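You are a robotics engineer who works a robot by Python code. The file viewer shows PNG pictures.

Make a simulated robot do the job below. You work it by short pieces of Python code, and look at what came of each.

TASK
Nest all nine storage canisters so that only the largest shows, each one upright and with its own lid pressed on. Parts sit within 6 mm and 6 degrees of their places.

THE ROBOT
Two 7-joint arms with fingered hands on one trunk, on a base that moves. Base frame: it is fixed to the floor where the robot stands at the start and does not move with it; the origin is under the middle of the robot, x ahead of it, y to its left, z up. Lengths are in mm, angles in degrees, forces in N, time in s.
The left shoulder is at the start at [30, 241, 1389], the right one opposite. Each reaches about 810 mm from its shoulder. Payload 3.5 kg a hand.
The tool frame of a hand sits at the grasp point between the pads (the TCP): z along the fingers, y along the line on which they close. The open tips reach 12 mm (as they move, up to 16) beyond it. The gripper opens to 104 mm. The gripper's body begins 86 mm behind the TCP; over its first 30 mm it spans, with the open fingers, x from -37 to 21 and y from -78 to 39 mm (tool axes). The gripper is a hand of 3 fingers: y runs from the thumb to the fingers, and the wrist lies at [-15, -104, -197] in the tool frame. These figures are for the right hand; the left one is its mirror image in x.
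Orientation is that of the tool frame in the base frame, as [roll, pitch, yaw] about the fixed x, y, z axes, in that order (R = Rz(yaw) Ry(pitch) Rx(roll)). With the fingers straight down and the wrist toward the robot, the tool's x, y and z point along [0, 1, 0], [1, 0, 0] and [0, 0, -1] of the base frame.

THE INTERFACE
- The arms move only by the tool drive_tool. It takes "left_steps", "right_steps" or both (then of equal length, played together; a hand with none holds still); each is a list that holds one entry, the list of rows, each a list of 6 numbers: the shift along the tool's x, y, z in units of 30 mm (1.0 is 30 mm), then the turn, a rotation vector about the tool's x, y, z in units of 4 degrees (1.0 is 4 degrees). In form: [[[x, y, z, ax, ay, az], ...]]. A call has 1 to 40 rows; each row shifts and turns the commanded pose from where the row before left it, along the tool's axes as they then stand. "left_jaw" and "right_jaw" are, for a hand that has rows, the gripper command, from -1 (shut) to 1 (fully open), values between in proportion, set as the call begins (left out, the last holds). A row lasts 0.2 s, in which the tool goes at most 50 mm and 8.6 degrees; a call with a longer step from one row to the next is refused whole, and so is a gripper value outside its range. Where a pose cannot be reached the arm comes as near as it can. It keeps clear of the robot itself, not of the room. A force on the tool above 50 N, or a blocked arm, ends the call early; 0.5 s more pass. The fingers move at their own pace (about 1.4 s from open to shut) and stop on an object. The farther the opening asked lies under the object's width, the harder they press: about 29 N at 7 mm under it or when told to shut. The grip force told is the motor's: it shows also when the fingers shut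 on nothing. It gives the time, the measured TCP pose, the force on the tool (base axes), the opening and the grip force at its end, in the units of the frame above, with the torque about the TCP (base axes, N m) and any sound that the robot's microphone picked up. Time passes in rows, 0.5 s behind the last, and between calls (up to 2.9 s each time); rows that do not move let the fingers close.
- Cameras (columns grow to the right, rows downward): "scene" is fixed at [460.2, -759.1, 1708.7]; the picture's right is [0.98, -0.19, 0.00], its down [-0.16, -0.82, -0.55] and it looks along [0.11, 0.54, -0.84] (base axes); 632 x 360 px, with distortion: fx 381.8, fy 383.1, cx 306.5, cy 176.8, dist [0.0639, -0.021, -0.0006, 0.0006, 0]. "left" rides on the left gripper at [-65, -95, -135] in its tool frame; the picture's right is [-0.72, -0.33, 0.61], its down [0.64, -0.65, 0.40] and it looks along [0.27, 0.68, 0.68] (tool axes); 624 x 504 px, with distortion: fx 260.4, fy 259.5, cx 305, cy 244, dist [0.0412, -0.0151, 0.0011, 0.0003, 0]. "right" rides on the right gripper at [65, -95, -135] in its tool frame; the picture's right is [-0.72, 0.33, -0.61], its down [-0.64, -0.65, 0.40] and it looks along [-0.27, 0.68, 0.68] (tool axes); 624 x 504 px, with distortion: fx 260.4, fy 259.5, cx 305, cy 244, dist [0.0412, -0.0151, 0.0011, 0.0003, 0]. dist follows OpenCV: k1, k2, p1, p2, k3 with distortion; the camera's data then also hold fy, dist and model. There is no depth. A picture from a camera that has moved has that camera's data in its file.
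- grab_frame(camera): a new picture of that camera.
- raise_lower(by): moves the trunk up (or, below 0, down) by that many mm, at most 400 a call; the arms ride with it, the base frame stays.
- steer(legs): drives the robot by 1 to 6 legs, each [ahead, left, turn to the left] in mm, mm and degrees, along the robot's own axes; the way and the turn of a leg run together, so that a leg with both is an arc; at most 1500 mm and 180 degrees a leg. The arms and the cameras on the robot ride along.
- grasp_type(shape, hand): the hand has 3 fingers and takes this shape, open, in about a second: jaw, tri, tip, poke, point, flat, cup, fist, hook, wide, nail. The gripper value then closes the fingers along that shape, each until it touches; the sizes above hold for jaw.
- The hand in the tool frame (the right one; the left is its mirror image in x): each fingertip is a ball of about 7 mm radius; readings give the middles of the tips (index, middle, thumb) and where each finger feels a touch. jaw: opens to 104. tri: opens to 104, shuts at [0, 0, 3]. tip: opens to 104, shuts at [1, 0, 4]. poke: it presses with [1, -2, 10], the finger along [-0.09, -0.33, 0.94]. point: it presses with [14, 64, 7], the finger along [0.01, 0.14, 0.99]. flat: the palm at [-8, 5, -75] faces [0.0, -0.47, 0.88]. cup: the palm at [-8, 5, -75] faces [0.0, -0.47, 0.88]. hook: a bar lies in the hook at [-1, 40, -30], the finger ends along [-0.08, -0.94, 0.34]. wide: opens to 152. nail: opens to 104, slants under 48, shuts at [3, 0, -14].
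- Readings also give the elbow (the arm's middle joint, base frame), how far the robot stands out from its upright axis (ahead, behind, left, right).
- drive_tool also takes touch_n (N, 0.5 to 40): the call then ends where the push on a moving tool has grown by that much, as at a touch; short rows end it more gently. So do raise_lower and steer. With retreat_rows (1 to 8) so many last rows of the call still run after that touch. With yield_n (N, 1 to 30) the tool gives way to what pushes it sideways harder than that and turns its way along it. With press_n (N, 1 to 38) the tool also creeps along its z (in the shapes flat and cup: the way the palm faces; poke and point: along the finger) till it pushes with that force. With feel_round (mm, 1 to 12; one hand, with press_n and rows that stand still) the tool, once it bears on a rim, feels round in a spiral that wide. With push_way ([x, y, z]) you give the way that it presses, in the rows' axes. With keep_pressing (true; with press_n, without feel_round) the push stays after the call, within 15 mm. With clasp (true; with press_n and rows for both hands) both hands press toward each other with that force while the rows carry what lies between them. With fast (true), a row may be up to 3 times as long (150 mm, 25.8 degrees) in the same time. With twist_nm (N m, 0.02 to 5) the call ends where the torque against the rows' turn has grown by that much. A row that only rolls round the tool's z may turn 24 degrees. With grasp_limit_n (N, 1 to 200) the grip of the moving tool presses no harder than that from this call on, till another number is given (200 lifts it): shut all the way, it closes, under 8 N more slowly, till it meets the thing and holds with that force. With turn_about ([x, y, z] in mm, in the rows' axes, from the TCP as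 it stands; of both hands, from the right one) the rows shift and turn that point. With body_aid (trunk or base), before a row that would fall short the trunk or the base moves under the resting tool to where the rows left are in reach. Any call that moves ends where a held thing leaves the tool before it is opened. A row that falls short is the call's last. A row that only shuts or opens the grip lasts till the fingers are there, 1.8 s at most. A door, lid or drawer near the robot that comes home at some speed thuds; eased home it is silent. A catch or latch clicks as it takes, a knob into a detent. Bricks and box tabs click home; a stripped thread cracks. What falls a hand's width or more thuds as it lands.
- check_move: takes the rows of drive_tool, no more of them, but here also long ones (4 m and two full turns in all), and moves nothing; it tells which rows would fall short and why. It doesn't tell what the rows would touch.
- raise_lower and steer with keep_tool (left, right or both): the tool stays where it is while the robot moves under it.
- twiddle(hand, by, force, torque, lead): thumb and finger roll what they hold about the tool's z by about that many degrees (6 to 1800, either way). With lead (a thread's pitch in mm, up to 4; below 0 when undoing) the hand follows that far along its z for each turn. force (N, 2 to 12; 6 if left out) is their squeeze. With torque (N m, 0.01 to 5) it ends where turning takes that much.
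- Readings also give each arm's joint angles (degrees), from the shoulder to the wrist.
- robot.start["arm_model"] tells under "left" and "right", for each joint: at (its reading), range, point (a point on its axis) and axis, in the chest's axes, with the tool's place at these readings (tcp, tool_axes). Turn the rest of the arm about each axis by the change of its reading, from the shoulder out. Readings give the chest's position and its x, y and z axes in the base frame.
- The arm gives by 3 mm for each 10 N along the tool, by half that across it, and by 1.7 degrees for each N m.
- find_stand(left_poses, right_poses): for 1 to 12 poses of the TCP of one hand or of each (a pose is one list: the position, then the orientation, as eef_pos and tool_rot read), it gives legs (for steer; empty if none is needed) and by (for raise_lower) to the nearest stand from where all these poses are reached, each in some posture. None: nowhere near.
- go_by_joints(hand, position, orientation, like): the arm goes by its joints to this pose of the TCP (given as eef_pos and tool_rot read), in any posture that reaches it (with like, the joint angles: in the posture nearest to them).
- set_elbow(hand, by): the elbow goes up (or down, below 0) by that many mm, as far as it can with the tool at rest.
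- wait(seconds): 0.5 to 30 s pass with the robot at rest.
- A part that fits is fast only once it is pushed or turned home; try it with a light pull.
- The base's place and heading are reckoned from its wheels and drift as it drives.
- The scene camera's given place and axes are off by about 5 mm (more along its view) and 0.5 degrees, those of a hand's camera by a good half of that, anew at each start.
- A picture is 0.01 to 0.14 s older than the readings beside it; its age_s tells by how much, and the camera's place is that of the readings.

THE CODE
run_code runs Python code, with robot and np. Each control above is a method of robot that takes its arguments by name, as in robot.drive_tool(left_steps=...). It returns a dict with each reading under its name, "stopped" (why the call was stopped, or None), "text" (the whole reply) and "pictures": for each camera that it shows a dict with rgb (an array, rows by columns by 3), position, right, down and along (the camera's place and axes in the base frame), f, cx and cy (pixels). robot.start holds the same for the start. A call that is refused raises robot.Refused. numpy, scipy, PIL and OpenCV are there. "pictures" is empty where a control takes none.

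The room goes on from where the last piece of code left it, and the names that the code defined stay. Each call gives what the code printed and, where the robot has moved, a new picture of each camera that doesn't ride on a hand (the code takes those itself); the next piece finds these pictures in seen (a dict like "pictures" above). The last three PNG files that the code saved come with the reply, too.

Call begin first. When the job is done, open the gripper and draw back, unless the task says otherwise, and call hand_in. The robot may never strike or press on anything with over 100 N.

Request:
begin()

```text
The code runs in /workdir/runs/start0.
t: 0.0
left_eef_pos: [471.2, 40.4, 1100.8]
left_tool_rot: [180.0, 0.0, 90.1]
left_contact_force: [0.2, 0.0, 0.6]
left_ft_torque: [0.04, 0.02, 0.01]
left_opening: 103.5
left_gripper_force: 0.0
left_shape: jaw
left_fingertips: [[-6.1, 58.3, 2.5], [11.0, 59.1, 3.7], [0.1, -59.1, 2.2]]
left_joint angles: [34.9, 2.8, -40.6, 106.1, -0.2, -101.5, 40.6]
left_elbow: [215.7, 235.1, 1147.5]
right_eef_pos: [316.1, -313.0, 1055.3]
right_tool_rot: [180.0, 0.0, 90.1]
right_contact_force: [0.4, 1.2, 0.3]
right_ft_torque: [0.0, -0.02, -0.01]
right_opening: 103.5
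right_gripper_force: 0.1
right_shape: jaw
right_fingertips: [[6.5, 57.9, 3.2], [-10.6, 59.2, 3.6], [0.3, -59.3, 1.9]]
right_joint angles: [-20.9, 38.5, 8.6, 142.2, 26.6, -79.7, 25.2]
right_elbow: [-33.7, -430.5, 1162.6]
trunk travel left (down, up): [-484.0, 270.0]
robot x, y, heading: [-2.5, -0.7, -0.3]
stands out: [547.0, 240.0, 307.0, 506.0]
chest position: [9.6, -0.1, 1388.8]
chest axes: [[0.9996, 0.0, -0.0273], [0.0, 1.0, 0.0], [0.0273, 0.0, 0.9996]]
at 0 s; pictures: scene
```

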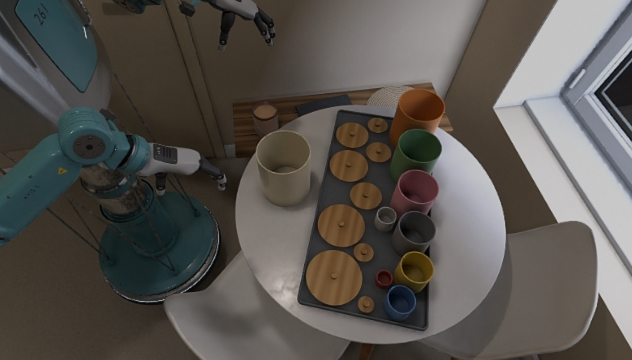

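```python
from PIL import Image
import cv2, json
print(robot.start.keys())
for k,v in robot.start.items():
    if k not in('pictures','text'): print(k, v)
p=robot.start['pictures']['scene']
print({k:v for k,v in p.items() if k!='rgb'})
def save(p,name,scale=1,crop=None):
    im=Image.fromarray(p['rgb'])
    if crop: im=im.crop(crop)
    if scale!=1: im=im.resize((int(im.width*scale),int(im.height*scale)),Image.BICUBIC)
    im.save(name)
save(p,'s0.png',4,(220,70,520,360))
l=robot.grab_frame(camera='left'); print(l.keys())
r=robot.grab_frame(camera='right')
save(l['pictures']['left'],'l0.png',2); save(r['pictures']['right'],'r0.png',2)
print(l['text'])
```

```text
dict_keys(['stopped', 'text', 't', 'left_eef_pos', 'left_tool_rot', 'left_contact_force', 'left_ft_torque', 'left_opening', 'left_gripper_force', 'left_shape', 'left_fingertips', 'left_joint angles', 'left_elbow', 'right_eef_pos', 'right_tool_rot', 'right_contact_force', 'right_ft_torque', 'right_opening', 'right_gripper_force', 'right_shape', 'right_fingertips', 'right_joint angles', 'right_elbow', 'trunk travel left (down, up)', 'robot x, y, heading', 'stands out', 'chest position', 'chest axes', 'pictures', 'arm_model'])
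stopped None
t 0.0
left_eef_pos [471.2, 40.4, 1100.8]
left_tool_rot [180.0, 0.0, 90.1]
left_contact_force [0.2, 0.0, 0.6]
left_ft_torque [0.04, 0.02, 0.01]
left_opening 103.5
left_gripper_force 0.0
left_shape jaw
left_fingertips [[-6.1, 58.3, 2.5], [11.0, 59.1, 3.7], [0.1, -59.1, 2.2]]
left_joint angles [34.9, 2.8, -40.6, 106.1, -0.2, -101.5, 40.6]
left_elbow [215.7, 235.1, 1147.5]
right_eef_pos [316.1, -313.0, 1055.3]
right_tool_rot [180.0, 0.0, 90.1]
right_contact_force [0.4, 1.2, 0.3]
right_ft_torque [0.0, -0.02, -0.01]
right_opening 103.5
right_gripper_force 0.1
right_shape jaw
right_fingertips [[6.5, 57.9, 3.2], [-10.6, 59.2, 3.6], [0.3, -59.3, 1.9]]
right_joint angles [-20.9, 38.5, 8.6, 142.2, 26.6, -79.7, 25.2]
right_elbow [-33.7, -430.5, 1162.6]
trunk travel left (down, up) [-484.0, 270.0]
robot x, y, heading [-2.5, -0.7, -0.3]
stands out [547.0, 240.0, 307.0, 506.0]
chest position [9.6, -0.1, 1388.8]
chest axes [[0.9996, 0.0, -0.0273], [0.0, 1.0, 0.0], [0.0273, 0.0, 0.9996]]
arm_model {'left': {'at': [34.94, 2.85, -40.55, 106.13, -0.2, -101.52, 40.59], 'range': [[-66.0, 170.0], [-23.0, 147.0], [-147.0, 147.0], [2.0, 144.0], [-164.0, 164.0], [-115.0, 115.0], [-172.0, 172.0]], 'point': [[20.0, 173.5, 0.0], [20.0, 240.5, 0.0], [71.8, 245.0, -74.1], [211.0, 236.8, -235.2], [272.6, 176.2, -199.3], [359.2, 55.5, -81.9], [393.4, 55.5, -124.9]], 'axis': [[0.0, -1.0, 0.0], [0.8197, 0.0, 0.5728], [-0.5721, -0.0497, 0.8187], [-0.5113, -0.7589, -0.4033], [-0.4572, 0.6376, -0.62], [-0.5088, -0.7593, -0.4057], [-0.6235, 0.0, 0.7819]], 'slides': [False, False, False, False, False, False, False], 'tcp': [469.0, 40.4, -276.2], 'tool_axes': [[0.0, 1.0, 0.0], [0.9996, 0.0, 0.0274], [0.0274, 0.0, -0.9996]]}, 'right': {'at': [-20.93, 38.45, 8.61, 142.24, 26.64, -79.72, 25.21], 'range':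 [[-66.0, 170.0], [-23.0, 147.0], [-147.0, 147.0], [2.0, 144.0], [-164.0, 164.0], [-115.0, 115.0], [-172.0, 172.0]], 'point': [[20.0, -173.5, 0.0], [20.0, -240.5, 0.0], [-5.3, -296.8, -66.2], [-36.9, -431.5, -228.3], [51.8, -407.6, -210.2], [204.6, -328.1, -131.6], [238.9, -328.1, -174.6]], 'axis': [[0.0, -1.0, 0.0], [-0.934, 0.0, 0.3572], [-0.2797, -0.6219, -0.7314], [0.0798, -0.7743, 0.6278], [0.807, 0.4199, 0.4153], [0.3338, -0.9044, 0.2659], [0.6234, 0.0002, -0.7819]], 'slides': [False, False, False, False, False, False, False], 'tcp': [314.4, -313.0, -325.9], 'tool_axes': [[-0.0007, 1.0, -0.0004], [0.9996, 0.0008, 0.0273], [0.0273, -0.0004, -0.9996]]}}
{'position': array([ 460.2, -759.1, 1708.7]), 'right': array([ 0.9811, -0.1934,  0.    ]), 'down': array([-0.1617, -0.8205, -0.5483]), 'along': array([ 0.106 ,  0.5379, -0.8363]), 'f': 381.8, 'cx': 306.5, 'cy': 176.8, 'fy': 383.1, 'dist': array([ 0.0639, -0.021 , -0.0006,  0.0006,  0.    ]), 'model': 'radial', 'age_s': 0.061}
dict_keys(['stopped', 'text', 'taken', 'pictures'])
taken
at 0 s; pictures: s0.png, l0.png, r0.png
```

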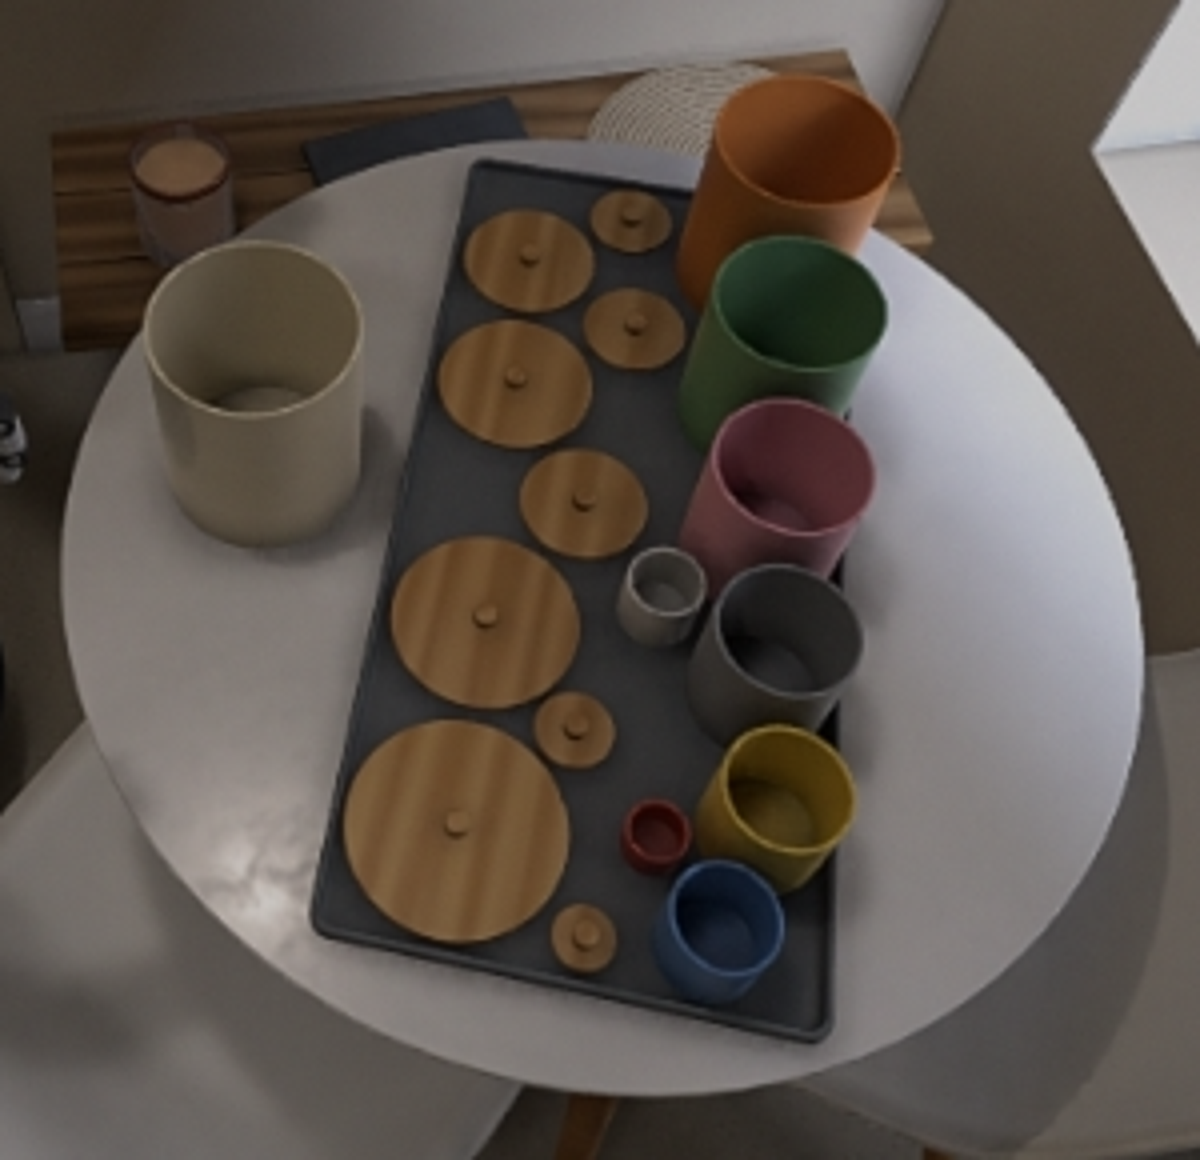

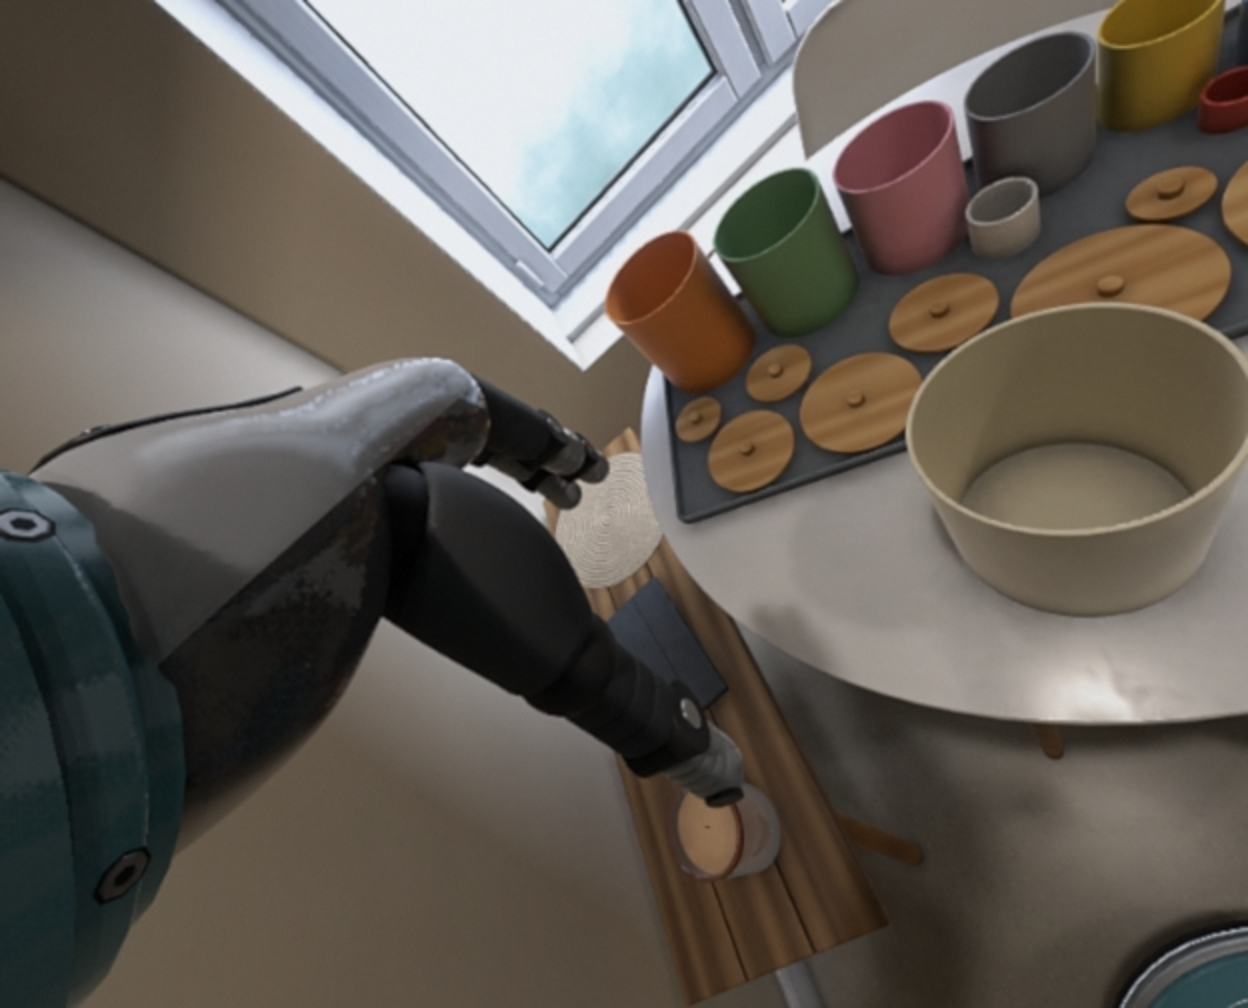

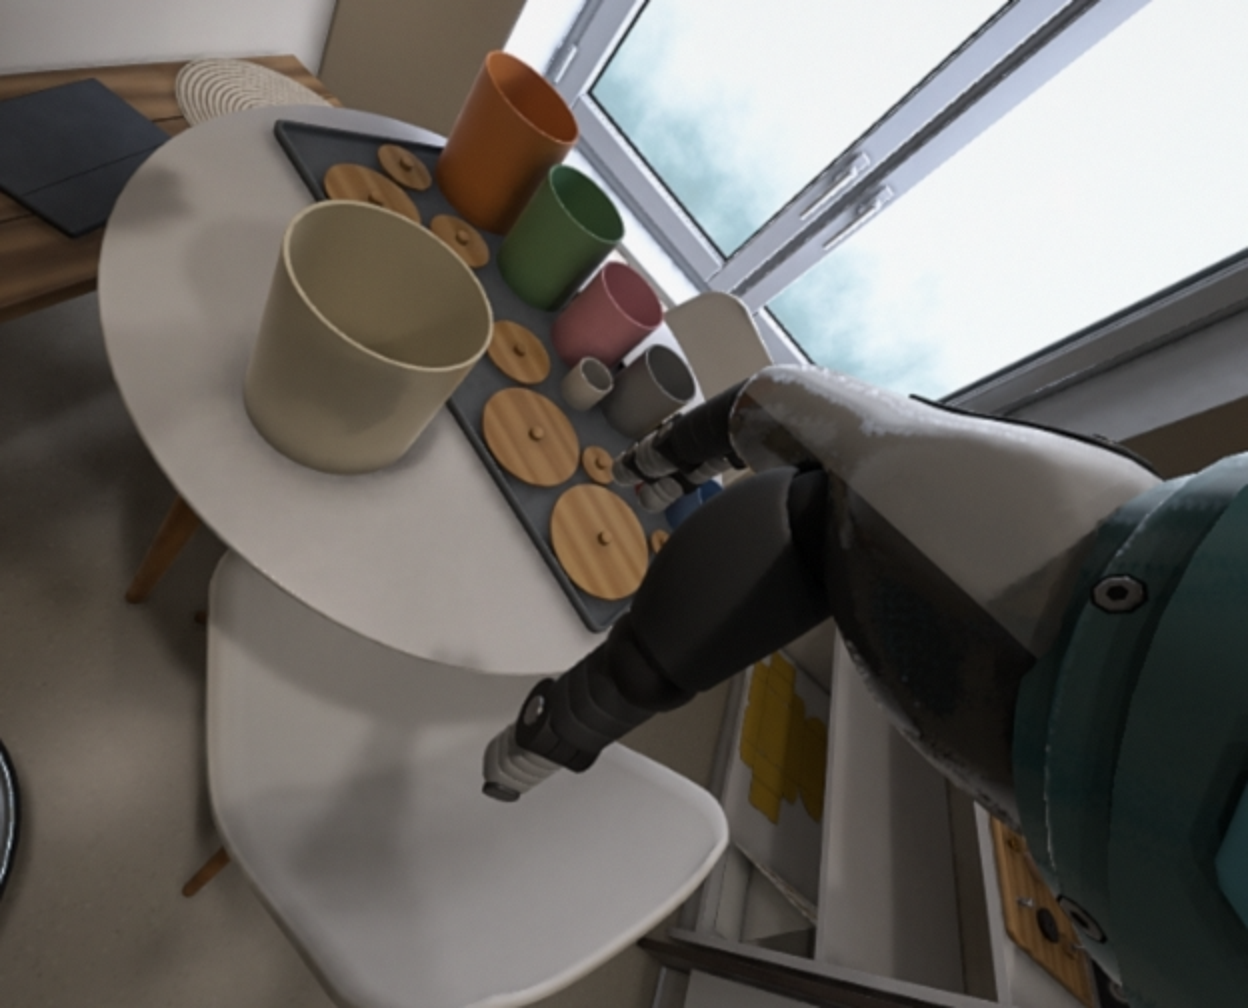

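```python
from scipy.spatial.transform import Rotation as Rot
from scipy.optimize import least_squares
S0=robot.start['pictures']['scene']; L0=l['pictures']['left']; R0=r['pictures']['right']
print({k:v for k,v in L0.items() if k!='rgb'})
def Kof(c): return np.array([[c['f'],0,c['cx']],[0,c['fy'],c['cy']],[0,0,1.]])
def Rof(c):
    M=np.array([c['right'],c['down'],c['along']],float)
    u,s,vt=np.linalg.svd(M); return u@vt
def proj(c,P):
    P=np.atleast_2d(np.array(P,float)); q=(P-np.array(c['position']))@Rof(c).T
    x=q[:,0]/q[:,2]; y=q[:,1]/q[:,2]; k1,k2,p1,p2,k3=c['dist']; r2=x*x+y*y
    d=1+k1*r2+k2*r2*r2+k3*r2**3
    xd=x*d+2*p1*x*y+p2*(r2+2*x*x); yd=y*d+p1*(r2+2*y*y)+2*p2*x*y
    return np.stack([c['f']*xd+c['cx'],c['fy']*yd+c['cy']],1)
def ray(c,uv):
    uv=np.array(uv,float).reshape(-1,1,2)
    n=cv2.undistortPointsIter(uv,Kof(c),np.array(c['dist'],float),None,None,(3,50,1e-9)).reshape(-1,2)
    d=np.c_[n,np.ones(len(n))]@Rof(c); return d/np.linalg.norm(d,axis=1,keepdims=True)
def onz(c,uv,z):
    d=ray(c,uv); o=np.array(c['position']); return o+d*((z-o[2])/d[:,2])[:,None]
def tri(obs):
    A=np.zeros((3,3));b=np.zeros(3)
    for c,uv in obs:
        d=ray(c,uv)[0];M=np.eye(3)-np.outer(d,d);A+=M;b+=M@np.array(c['position'])
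    P=np.linalg.solve(A,b)
    return P,[np.round(proj(c,P)[0]-np.array(uv),1).tolist() for c,uv in obs]
s=lambda x,y:(S0,(220+(x+.5)/4-.5,70+(y+.5)/4-.5))
lf=lambda x,y:(L0,((x+.5)/2-.5,(y+.5)/2-.5))
rt=lambda x,y:(R0,((x+.5)/2-.5,(y+.5)/2-.5))
np.set_printoptions(precision=1,suppress=True,linewidth=150)
obs={'a':[s(456,823),rt(603,538)],'b':[s(485,616),lf(1110,285),rt(536,433)],'c':[s(516,377),lf(855,398)],'d':[s(529,254),lf(746,448)],'e':[s(584,500),lf(939,310),rt(519,351)],'f':[s(635,324),lf(774,370),rt(463,236)],'g':[s(631,216),lf(697,418),rt(405,164)],'h':[s(576,727),lf(1171,189),rt(602,465)]}
for k,o in obs.items(): print(k,*tri(o))
rims={'beige':[s(254,328),lf(1082,418),rt(388,286)],'orange':[s(806,140),lf(652,275),rt(533,98)],'green':[s(799,303),lf(768,216),rt(586,207)],'pink':[s(793,465),lf(895,147),rt(632,297)],'gray':[s(788,629),lf(1030,77),rt(668,374)],'lg':[s(666,581),lf(1002,200),rt(595,375)]}
for k,o in rims.items(): print(k,*tri(o))
import time
```

```text
{'position': array([ 376.8,  -24.2, 1236.8]), 'right': array([-0.3268, -0.7189, -0.6135]), 'down': array([-0.652 ,  0.6415, -0.4043]), 'along': array([ 0.6842,  0.2678, -0.6783]), 'f': 260.4, 'cx': 305.0, 'cy': 244.0, 'fy': 259.5, 'dist': array([ 0.0412, -0.0151,  0.0011,  0.0003,  0.    ]), 'model': 'radial', 'age_s': 0.074}
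a [ 595.3 -446.   743.3] [[0.8, -1.2], [0.1, 1.6]]
b [ 649.4 -309.9  751. ] [[1.2, -1.4], [2.2, 2.3], [1.2, 0.6]]
c [ 720.1 -121.3  754.8] [[0.9, -1.0], [2.0, 0.8]]
d [759.7  -7.3 756.7] [[0.7, -1.0], [1.6, 0.6]]
e [ 742.6 -232.3  747.6] [[0.9, -1.0], [1.8, 2.1], [1.2, -0.1]]
f [824.1 -88.1 753.2] [[0.7, -1.2], [1.6, 1.3], [0.8, 0.2]]
g [851.6  17.5 751.7] [[0.3, -0.5], [0.9, 1.4], [1.2, -0.2]]
h [ 688.6 -400.3  747.6] [[1.0, -0.9], [1.9, 2.1], [1.0, 0.1]]
beige [ 514.5 -149.5  903.4] [[-1.1, -0.5], [-3.9, 2.8], [4.3, 2.0]]
orange [936.8 -52.6 892.2] [[-0.2, -0.4], [0.2, 2.3], [2.2, 0.2]]
green [ 891.6 -178.2  870. ] [[-0.1, -0.1], [0.1, 2.2], [1.7, -0.3]]
pink [ 849.7 -292.6  853.4] [[-0.1, -0.2], [-0.2, 2.6], [1.7, -0.1]]
gray [ 814.3 -394.4  833.7] [[0.1, -0.9], [-0.6, 3.8], [2.2, 0.4]]
lg [ 768.1 -323.5  783.7] [[0.6, -1.2], [0.9, 2.9], [1.8, 0.4]]
at 0 s; pictures: none, as the robot has not moved
```

```python
pts=[(63,560),(90,400),(85,720),(170,880),(350,1030),(650,1095),(900,1035),(1080,860),(1143,660),(1100,470),(980,310),(350,175),(520,140)]
P=onz(S0,[s(*p)[1] for p in pts],735)
def fitcirc(P):
    A=np.c_[2*P[:,:2],np.ones(len(P))];x=np.linalg.lstsq(A,(P[:,:2]**2).sum(1),rcond=None)[0]
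    return x[:2],np.sqrt(x[2]+x[0]**2+x[1]**2)
c,R=fitcirc(P);print('table',c,R,np.linalg.norm(P[:,:2]-c,axis=1)-R)
print('tray',onz(S0,[s(*p)[1] for p in [(475,160),(313,925),(828,1040)]],742))
print('chair seat', onz(S0,[(165,298),(200,290),(240,252),(178,335),(195,358)],450))
print('chair seat R', onz(R0,[rt(*p)[1] for p in [(215,570),(212,820),(350,990),(720,830),(660,765)]],450))
print(tri([(S0,(165,298)),rt(725,830)]))
print('leg foot R',onz(R0,[rt(135,598)[1],rt(190,892)[1],rt(203,618)[1]],0),'L',onz(L0,[lf(1053,755)[1],lf(918,858)[1]],0))
print('bench',tri([s(62,348),lf(887,925)]),tri([s(52,135),lf(690,1000)]))
for name,poses in {'orange':[[937,-52,900,180,0,90]],'blue':[[740,-545,780,180,0,90]],'beige':[[515,-150,900,180,0,90]],'g':[[852,18,750,180,0,90]],'all':[[937,-52,900,180,0,90],[740,-545,780,180,0,90],[515,-150,1080,180,0,90],[852,18,750,180,0,90],[595,-446,750,180,0,90]]}.items():
    for h in('left','right'):
        print(name,h,robot.find_stand(**{h+'_poses':poses})['text'])
save(S0,'s0.png',2)
```

```text
table [ 736.9 -248.6] 383.258992777656 [-4.5  4.  -2.1  1.8  4.3 -0.7 -1.3 -4.2  1.7  2.5 -0.1 -1.1 -0.5]
tray [[ 742.2  109.5  742. ]
 [ 490.6 -493.7  742. ]
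 [ 778.6 -616.4  742. ]]
chair seat [[  80.9 -319.   450. ]
 [ 191.7 -315.8  450. ]
 [ 332.3 -210.8  450. ]
 [ 121.3 -440.5  450. ]
 [ 170.3 -515.2  450. ]]
chair seat R [[  429.1  -143.4   450. ]
 [  237.8  -317.7   450. ]
 [  171.9  -531.8   450. ]
 [  519.4 -1003.6   450. ]
 [  548.7  -844.9   450. ]]
(array([ 275.1, -488.3,  979.3]), [[18.9, -12.1], [9.6, 49.9]])
leg foot R [[ 453.5  -28.1    0. ]
 [ 166.  -400.2    0. ]
 [ 480.  -126.7    0. ]] L [[455.7 -30.1   0. ]
 [418.3 257.6   0. ]]
bench (array([357.7, 238.4, 405.4]), [[1.9, -0.6], [2.9, 4.1]]) (array([377.5, 498.3, 454.1]), [[1.4, -0.7], [1.9, 3.3]])
orange left legs: [[150.0, -75.0, 0.0], [0.0, 0.0, -30.0]]
by: -400.0
orange right legs: [[150.0, 0.0, 0.0], [0.0, 0.0, 30.0]]
by: -400.0
blue left legs: [[75.0, -150.0, 0.0], [0.0, 0.0, -60.0]]
by: -400.0
blue right legs: [[150.0, -75.0, 0.0]]
by: -300.0
beige left legs: [[75.0, -75.0, 0.0]]
by: -100.0
beige right legs: []
by: -100.0
g left legs: [[150.0, -75.0, 0.0]]
by: -400.0
g right legs: [[150.0, 150.0, 0.0]]
by: -400.0
all left legs: [[75.0, -150.0, 0.0], [0.0, 0.0, -60.0]]
by: -400.0
all right legs: [[150.0, -75.0, 0.0], [0.0, 0.0, 30.0]]
by: -400.0
at 0 s; pictures: scene, s0.png
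```

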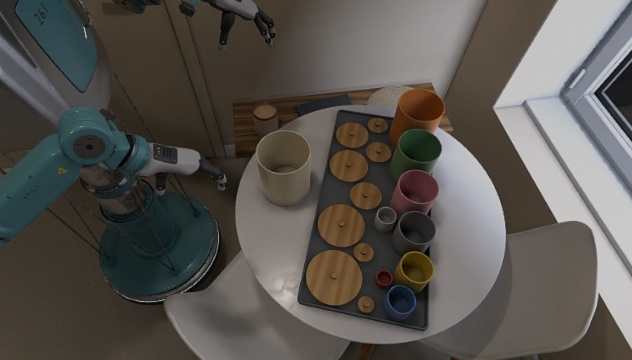

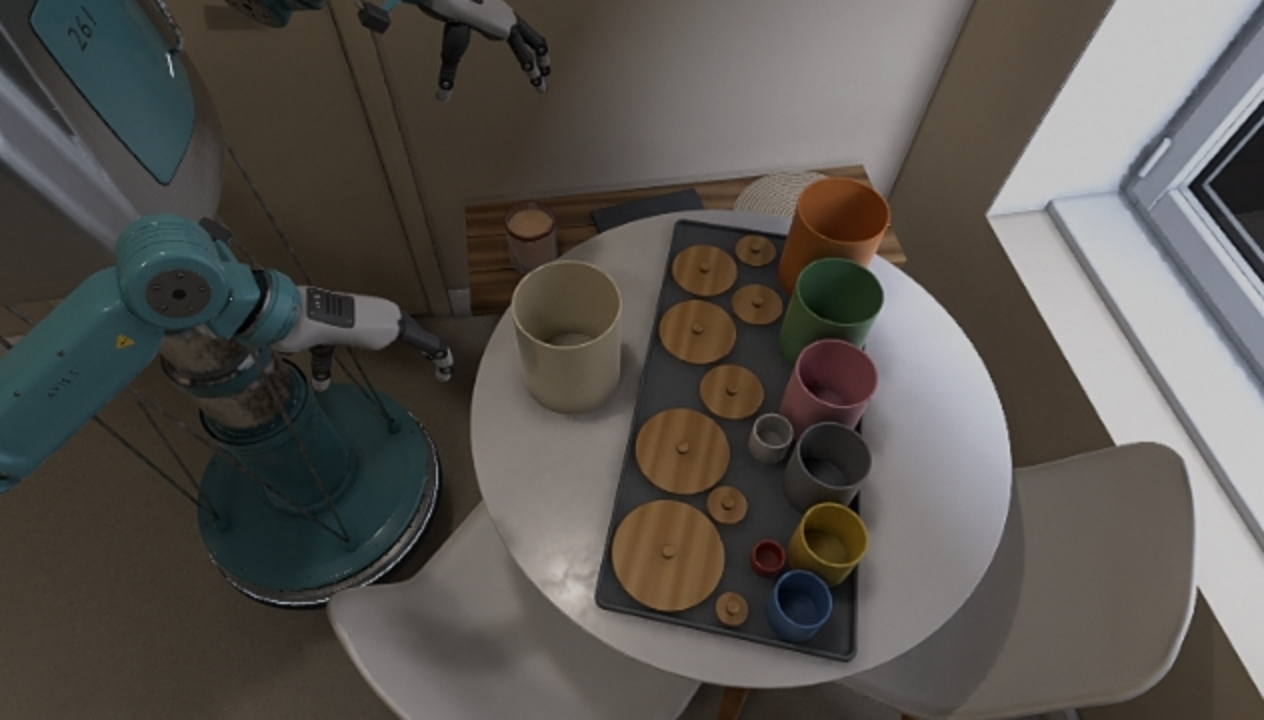

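```python
ST=dict(robot.start)
def upd(r):
    global ST
    for k,v in r.items():
        if k!='pictures': ST[k]=v
    return r
def Rm(rpy): return Rot.from_euler('xyz',rpy,degrees=True).as_matrix()
def rpy(R): return Rot.from_matrix(R).as_euler('xyz',degrees=True)
def pose(h): return np.array(ST[h+'_eef_pos'],float),Rm(ST[h+'_tool_rot'])
def down(az,tilt=0):
    # fingers down, tool y toward azimuth az; tilt>0 leans the fingers forward (along y)
    return Rm([180,0,90+az])@Rot.from_euler('x',-tilt,degrees=True).as_matrix()
def mkrows(p0,R0_,way,step=25,astep=6):
    rows=[];p=np.array(p0,float);R=R0_
    for (p1,R1) in way:
        p1=np.array(p1,float); R1=R if R1 is None else R1
        rv=Rot.from_matrix(R.T@R1).as_rotvec()
        n=int(max(1,np.ceil(np.linalg.norm(p1-p)/step),np.ceil(np.degrees(np.linalg.norm(rv))/astep)))
        dp=(p1-p)/n;dR=Rot.from_rotvec(rv/n).as_matrix()
        for i in range(n):
            rows.append([float(x) for x in list(R.T@dp/30)+list(np.degrees(rv/n)/4)]);R=R@dR
        p=p1;R=R1
    return rows
def show(h):
    print(h,'t',ST['t'],'pos',ST[h+'_eef_pos'],'rot',ST[h+'_tool_rot'],'F',ST[h+'_contact_force'],'T',ST[h+'_ft_torque'],'open',ST[h+'_opening'],'grip',ST[h+'_gripper_force'],'elbow',ST[h+'_elbow'],'q',ST[h+'_joint angles'],'chest',ST['chest position'],'stop',ST['stopped'])
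def check(h,way,**k):
    p,R=pose(h);return robot.check_move(**{h+'_steps':[mkrows(p,R,way,step=k.get('step',50),astep=k.get('astep',15))]})['text']
def go(h,way,step=25,astep=6,jaw=None,quiet=False,**kw):
    p,R=pose(h);rows=mkrows(p,R,way,step,astep)
    while rows:
        a={h+'_steps':[rows[:40]]};rows=rows[40:]
        if jaw is not None:a[h+'_jaw']=jaw
        r=upd(robot.drive_tool(**a,**kw))
        if r['stopped']:break
    if not quiet:show(h)
    return r
PICS={}
def grab(cam,name=None,scale=2,crop=None):
    p=robot.grab_frame(camera=cam)['pictures'][cam]
    if cam!='scene': p['tool']=pose(cam)
    p['cam']=cam
    if name: PICS[name]=p; save(p,name+'.png',scale,crop)
    return p
print(check('right',[([316,-313,1100],down(-60))]))
r=go('right',[([316,-313,1100],down(-60))]);print(r['text'])
c1=grab('right','c1')
```

```text
right hand would fall short: row 1, 2, 3, 4, 5 (row 1: joint 4 at its end (1 is at the shoulder); short by 4.0 mm and 5.0 degrees; another posture of the arm reaches the last pose; with body_aid the robot looks for a place from which the rows are in reach)
right fingertips at the last pose, as now bent (base frame): [[349.0, -360.0, 1097.0], [335.0, -370.0, 1096.0], [286.0, -262.0, 1098.0]]
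right t 0.8 pos [316.9, -314.8, 1060.9] rot [180.0, -0.2, 81.9] F [0.4, -0.3, 0.3] T [-0.01, -0.03, -0.01] open 103.5 grip 0.1 elbow [-26.1, -417.6, 1149.1] q [-18.0, 35.4, 6.2, 143.8, 19.9, -86.2, 31.6] chest [9.7, -0.1, 1388.8] stop None
t: 0.8
left_eef_pos: [471.2, 40.4, 1100.9]
left_tool_rot: [180.0, 0.0, 90.1]
left_contact_force: [-0.4, -0.1, 0.9]
left_ft_torque: [0.01, 0.0, 0.02]
left_opening: 103.5
left_gripper_force: 0.0
left_shape: jaw
left_fingertips: [[-6.1, 58.3, 2.5], [11.0, 59.1, 3.7], [0.1, -59.1, 2.2]]
left_joint angles: [34.9, 2.8, -40.6, 106.1, -0.2, -101.5, 40.6]
left_elbow: [215.7, 235.1, 1147.5]
right_eef_pos: [316.9, -314.8, 1060.9]
right_tool_rot: [180.0, -0.2, 81.9]
right_contact_force: [0.4, -0.3, 0.3]
right_ft_torque: [-0.01, -0.03, -0.01]
right_opening: 103.5
right_gripper_force: 0.1
right_shape: jaw
right_fingertips: [[6.5, 57.9, 3.2], [-10.6, 59.2, 3.6], [0.3, -59.3, 1.9]]
right_joint angles: [-18.0, 35.4, 6.2, 143.8, 19.9, -86.2, 31.6]
right_elbow: [-26.1, -417.6, 1149.1]
right hand out of reach, approached as far as the arm can: row 2 (row 2: joint 4 at its end (1 is at the shoulder); short by 3.0 mm and 3.0 degrees)
right joints allow a turn about the tool's z of: [0.0, -250.0]
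trunk travel left (down, up): [-484.0, 270.0]
robot x, y, heading: [-2.5, -0.7, -0.3]
stands out: [547.0, 240.0, 307.0, 491.0]
chest position: [9.7, -0.1, 1388.8]
chest axes: [[0.9996, 0.0, -0.0274], [0.0, 1.0, 0.0], [0.0274, 0.0, 0.9996]]
at 1 s; pictures: scene, c1.png
```

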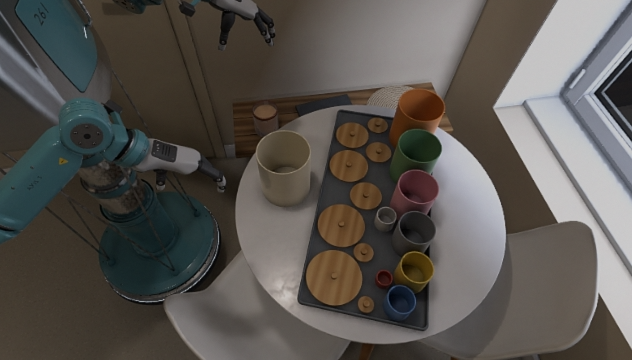

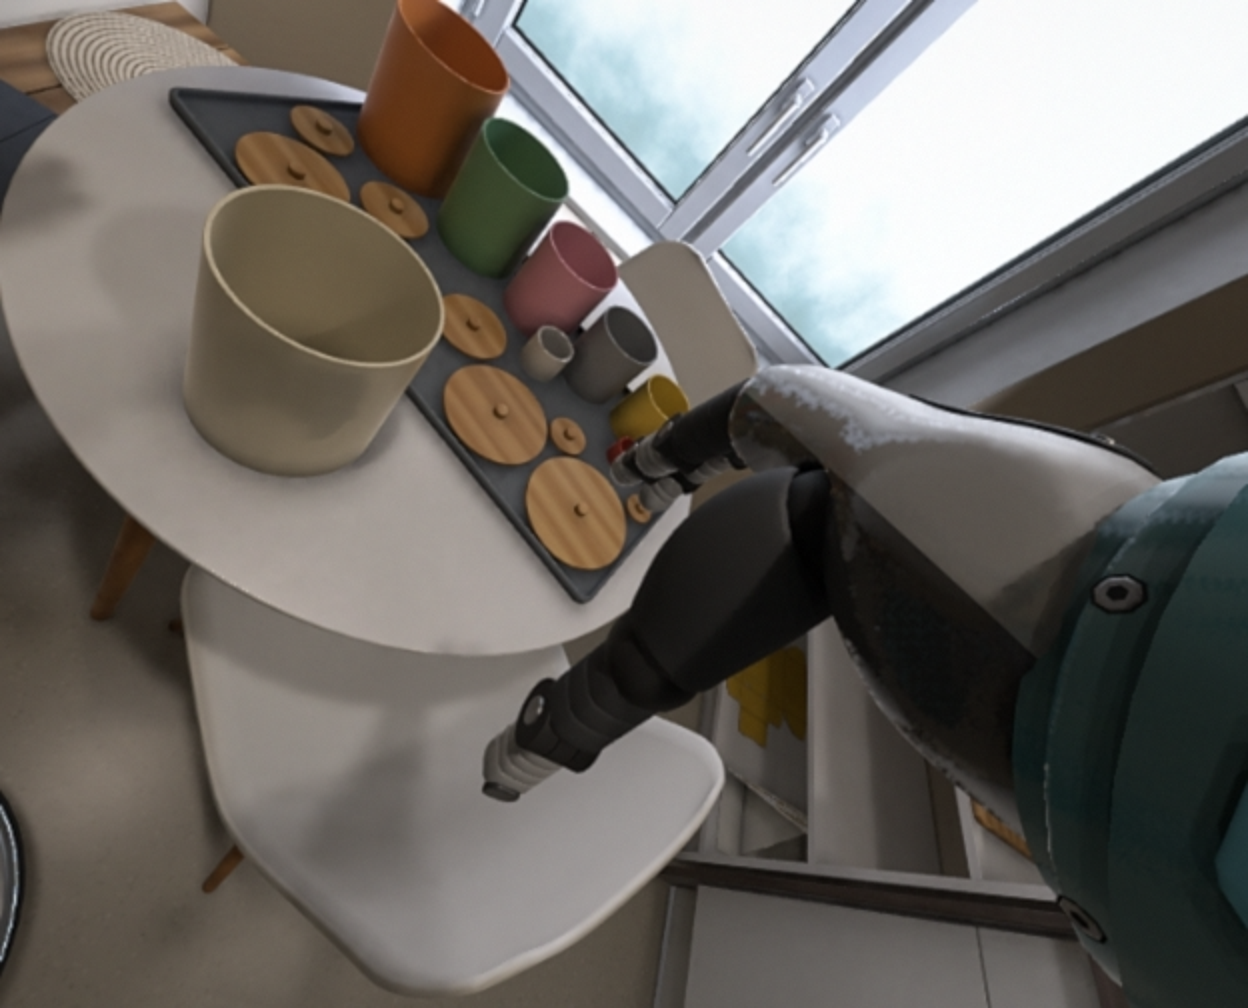

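```python
px2=lambda x,y:((x+.5)/2-.5,(y+.5)/2-.5)
print('chair corner',tri([(S0,px2(332,600)),(c1,px2(430,992))]))
AM=robot.start['arm_model']
def rodr(a,t):
    K=np.array([[0,-a[2],a[1]],[a[2],0,-a[0]],[-a[1],a[0],0]]);return np.eye(3)+np.sin(t)*K+(1-np.cos(t))*K@K
AMn={h:dict(at=np.array(m['at']),pt=np.array(m['point']),ax=np.array(m['axis'])/np.linalg.norm(m['axis'],axis=1)[:,None],tcp=np.array(m['tcp']),Rt=Rot.from_matrix(np.array(m['tool_axes']).T).as_matrix(),rng=np.array(m['range'])) for h,m in AM.items()}
def fk(h,q):
    m=AMn[h];R=np.eye(3);t=np.zeros(3);pts=[];axs=[]
    for i in range(7):
        pts.append(R@m['pt'][i]+t);axs.append(R@m['ax'][i])
        Ri=rodr(m['ax'][i],np.radians(q[i]-m['at'][i]));t=t+R@(m['pt'][i]-Ri@m['pt'][i]);R=R@Ri
    return R@m['tcp']+t,R@m['Rt'],np.array(pts),np.array(axs)
def chest():
    return np.array(ST['chest position']),np.array(ST['chest axes']).T
cp,cR=chest()
for h in('left','right'):
    p,R,pts,_=fk(h,ST[h+'_joint angles']);print(h,cR@p+cp,rpy(cR@R),cR@pts[3]+cp,ST[h+'_elbow'],ST[h+'_eef_pos'])
    print(np.linalg.norm(pts[3]-pts[1]),np.linalg.norm(pts[5]-pts[3]),R.T@(pts[5]-p))
def ik(h,p,R,q0,cp=None,cR=None,it=60):
    if cp is None: cp,cR=chest()
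    pc=cR.T@(np.array(p,float)-cp);Rc=cR.T@R;q=np.array(q0,float);rng=AMn[h]['rng']
    for k in range(it):
        pp,RR,pts,axs=fk(h,q);e=np.r_[(pc-pp)/200,Rot.from_matrix(Rc@RR.T).as_rotvec()]
        if np.linalg.norm(e)<1e-3:break
        J=np.r_[np.cross(axs,pp-pts).T/200,axs.T]
        free=np.ones(7,bool)
        for _ in range(2):
            Jf=J*free;dq=np.degrees(Jf.T@np.linalg.solve(Jf@Jf.T+1e-3*np.eye(6),e))
            bad=((q+dq<rng[:,0])|(q+dq>rng[:,1]))&free
            if not bad.any():break
            free&=~bad
        dq*=min(1,15/np.abs(dq).max());q=np.clip(q+dq,rng[:,0],rng[:,1])
    return q,np.linalg.norm(e)*200,cR@pts[3]+cp
def standchest(x,y,hd,z):
    Rz=Rm([0,0,hd]);return np.array([x,y,z])+Rz@np.array([12,0,0]),Rz@Rm([0,1.56,0])
print(fk('right',[0,0,0,0,0,0,0])[:3])
```

```text
chair corner (array([ 186.2, -439.3,  782.6]), [[1.5, -0.5], [-0.4, 3.8]])
left [ 470.6   39.7 1099.5] [-179.9    0.    89.9] [ 214.   236.4 1147.8] [215.7, 235.1, 1147.5] [471.2, 40.4, 1100.9]
303.0078042426871 279.88179647844197 [  15.1 -104.4 -197.2]
right [ 316.6 -313.8 1059.5] [-179.9   -0.    81.9] [ -25.2 -417.9 1148.7] [-26.1, -417.6, 1149.1] [316.9, -314.8, 1060.9]
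303.05028546440195 279.9371485720606 [ -15.1 -104.5 -197.2]
(array([ -15.2, -225.4, -800.5]), array([[ 0. ,  0.8, -0.6],
       [ 1. , -0. ,  0. ],
       [-0. , -0.6, -0.8]]), array([[  20. , -173.5,    0. ],
       [  20. , -240.5,    0. ],
       [  20. , -240.5,  -90.5],
       [  48.7, -240.5, -301.7],
       [  20.1, -240.5, -390.8],
       [  20.1, -240.5, -580.1],
       [  20.1, -240.5, -635.2]]))
at 1 s; pictures: none, as the robot has not moved
```

```python
r=upd(robot.steer(legs=[[155,-70,0]],touch_n=10));print(r['text'])
c2=grab('right','c2');c3=grab('left','c3')
```

```text
t: 4.7
left_eef_pos: [627.3, -28.0, 1101.2]
left_tool_rot: [180.0, 0.0, 90.1]
left_contact_force: [0.4, -0.7, 0.8]
left_ft_torque: [-0.01, 0.0, 0.0]
left_opening: 103.5
left_gripper_force: 0.0
left_shape: jaw
left_fingertips: [[-6.1, 58.3, 2.5], [11.0, 59.1, 3.7], [0.1, -59.1, 2.2]]
left_joint angles: [34.9, 2.8, -40.6, 106.1, -0.2, -101.5, 40.6]
left_elbow: [366.2, 166.6, 1146.6]
right_eef_pos: [473.8, -381.9, 1060.3]
right_tool_rot: [-179.9, -0.2, 82.0]
right_contact_force: [-0.2, -0.7, 0.7]
right_ft_torque: [0.0, -0.02, -0.02]
right_opening: 103.5
right_gripper_force: 0.0
right_shape: jaw
right_fingertips: [[6.5, 57.9, 3.2], [-10.6, 59.2, 3.6], [0.3, -59.3, 1.9]]
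right_joint angles: [-18.0, 35.4, 6.2, 143.8, 20.0, -86.1, 31.5]
right_elbow: [128.7, -486.5, 1151.8]
trunk travel left (down, up): [-484.0, 270.0]
robot x, y, heading: [154.5, -66.6, -0.0]
stands out: [547.0, 240.0, 307.0, 491.0]
chest position: [165.8, -68.9, 1389.8]
chest axes: [[0.9996, 0.0007, -0.0276], [-0.0007, 1.0, 0.0005], [0.0276, -0.0005, 0.9996]]
at 5 s; pictures: scene, c2.png, c3.png
```

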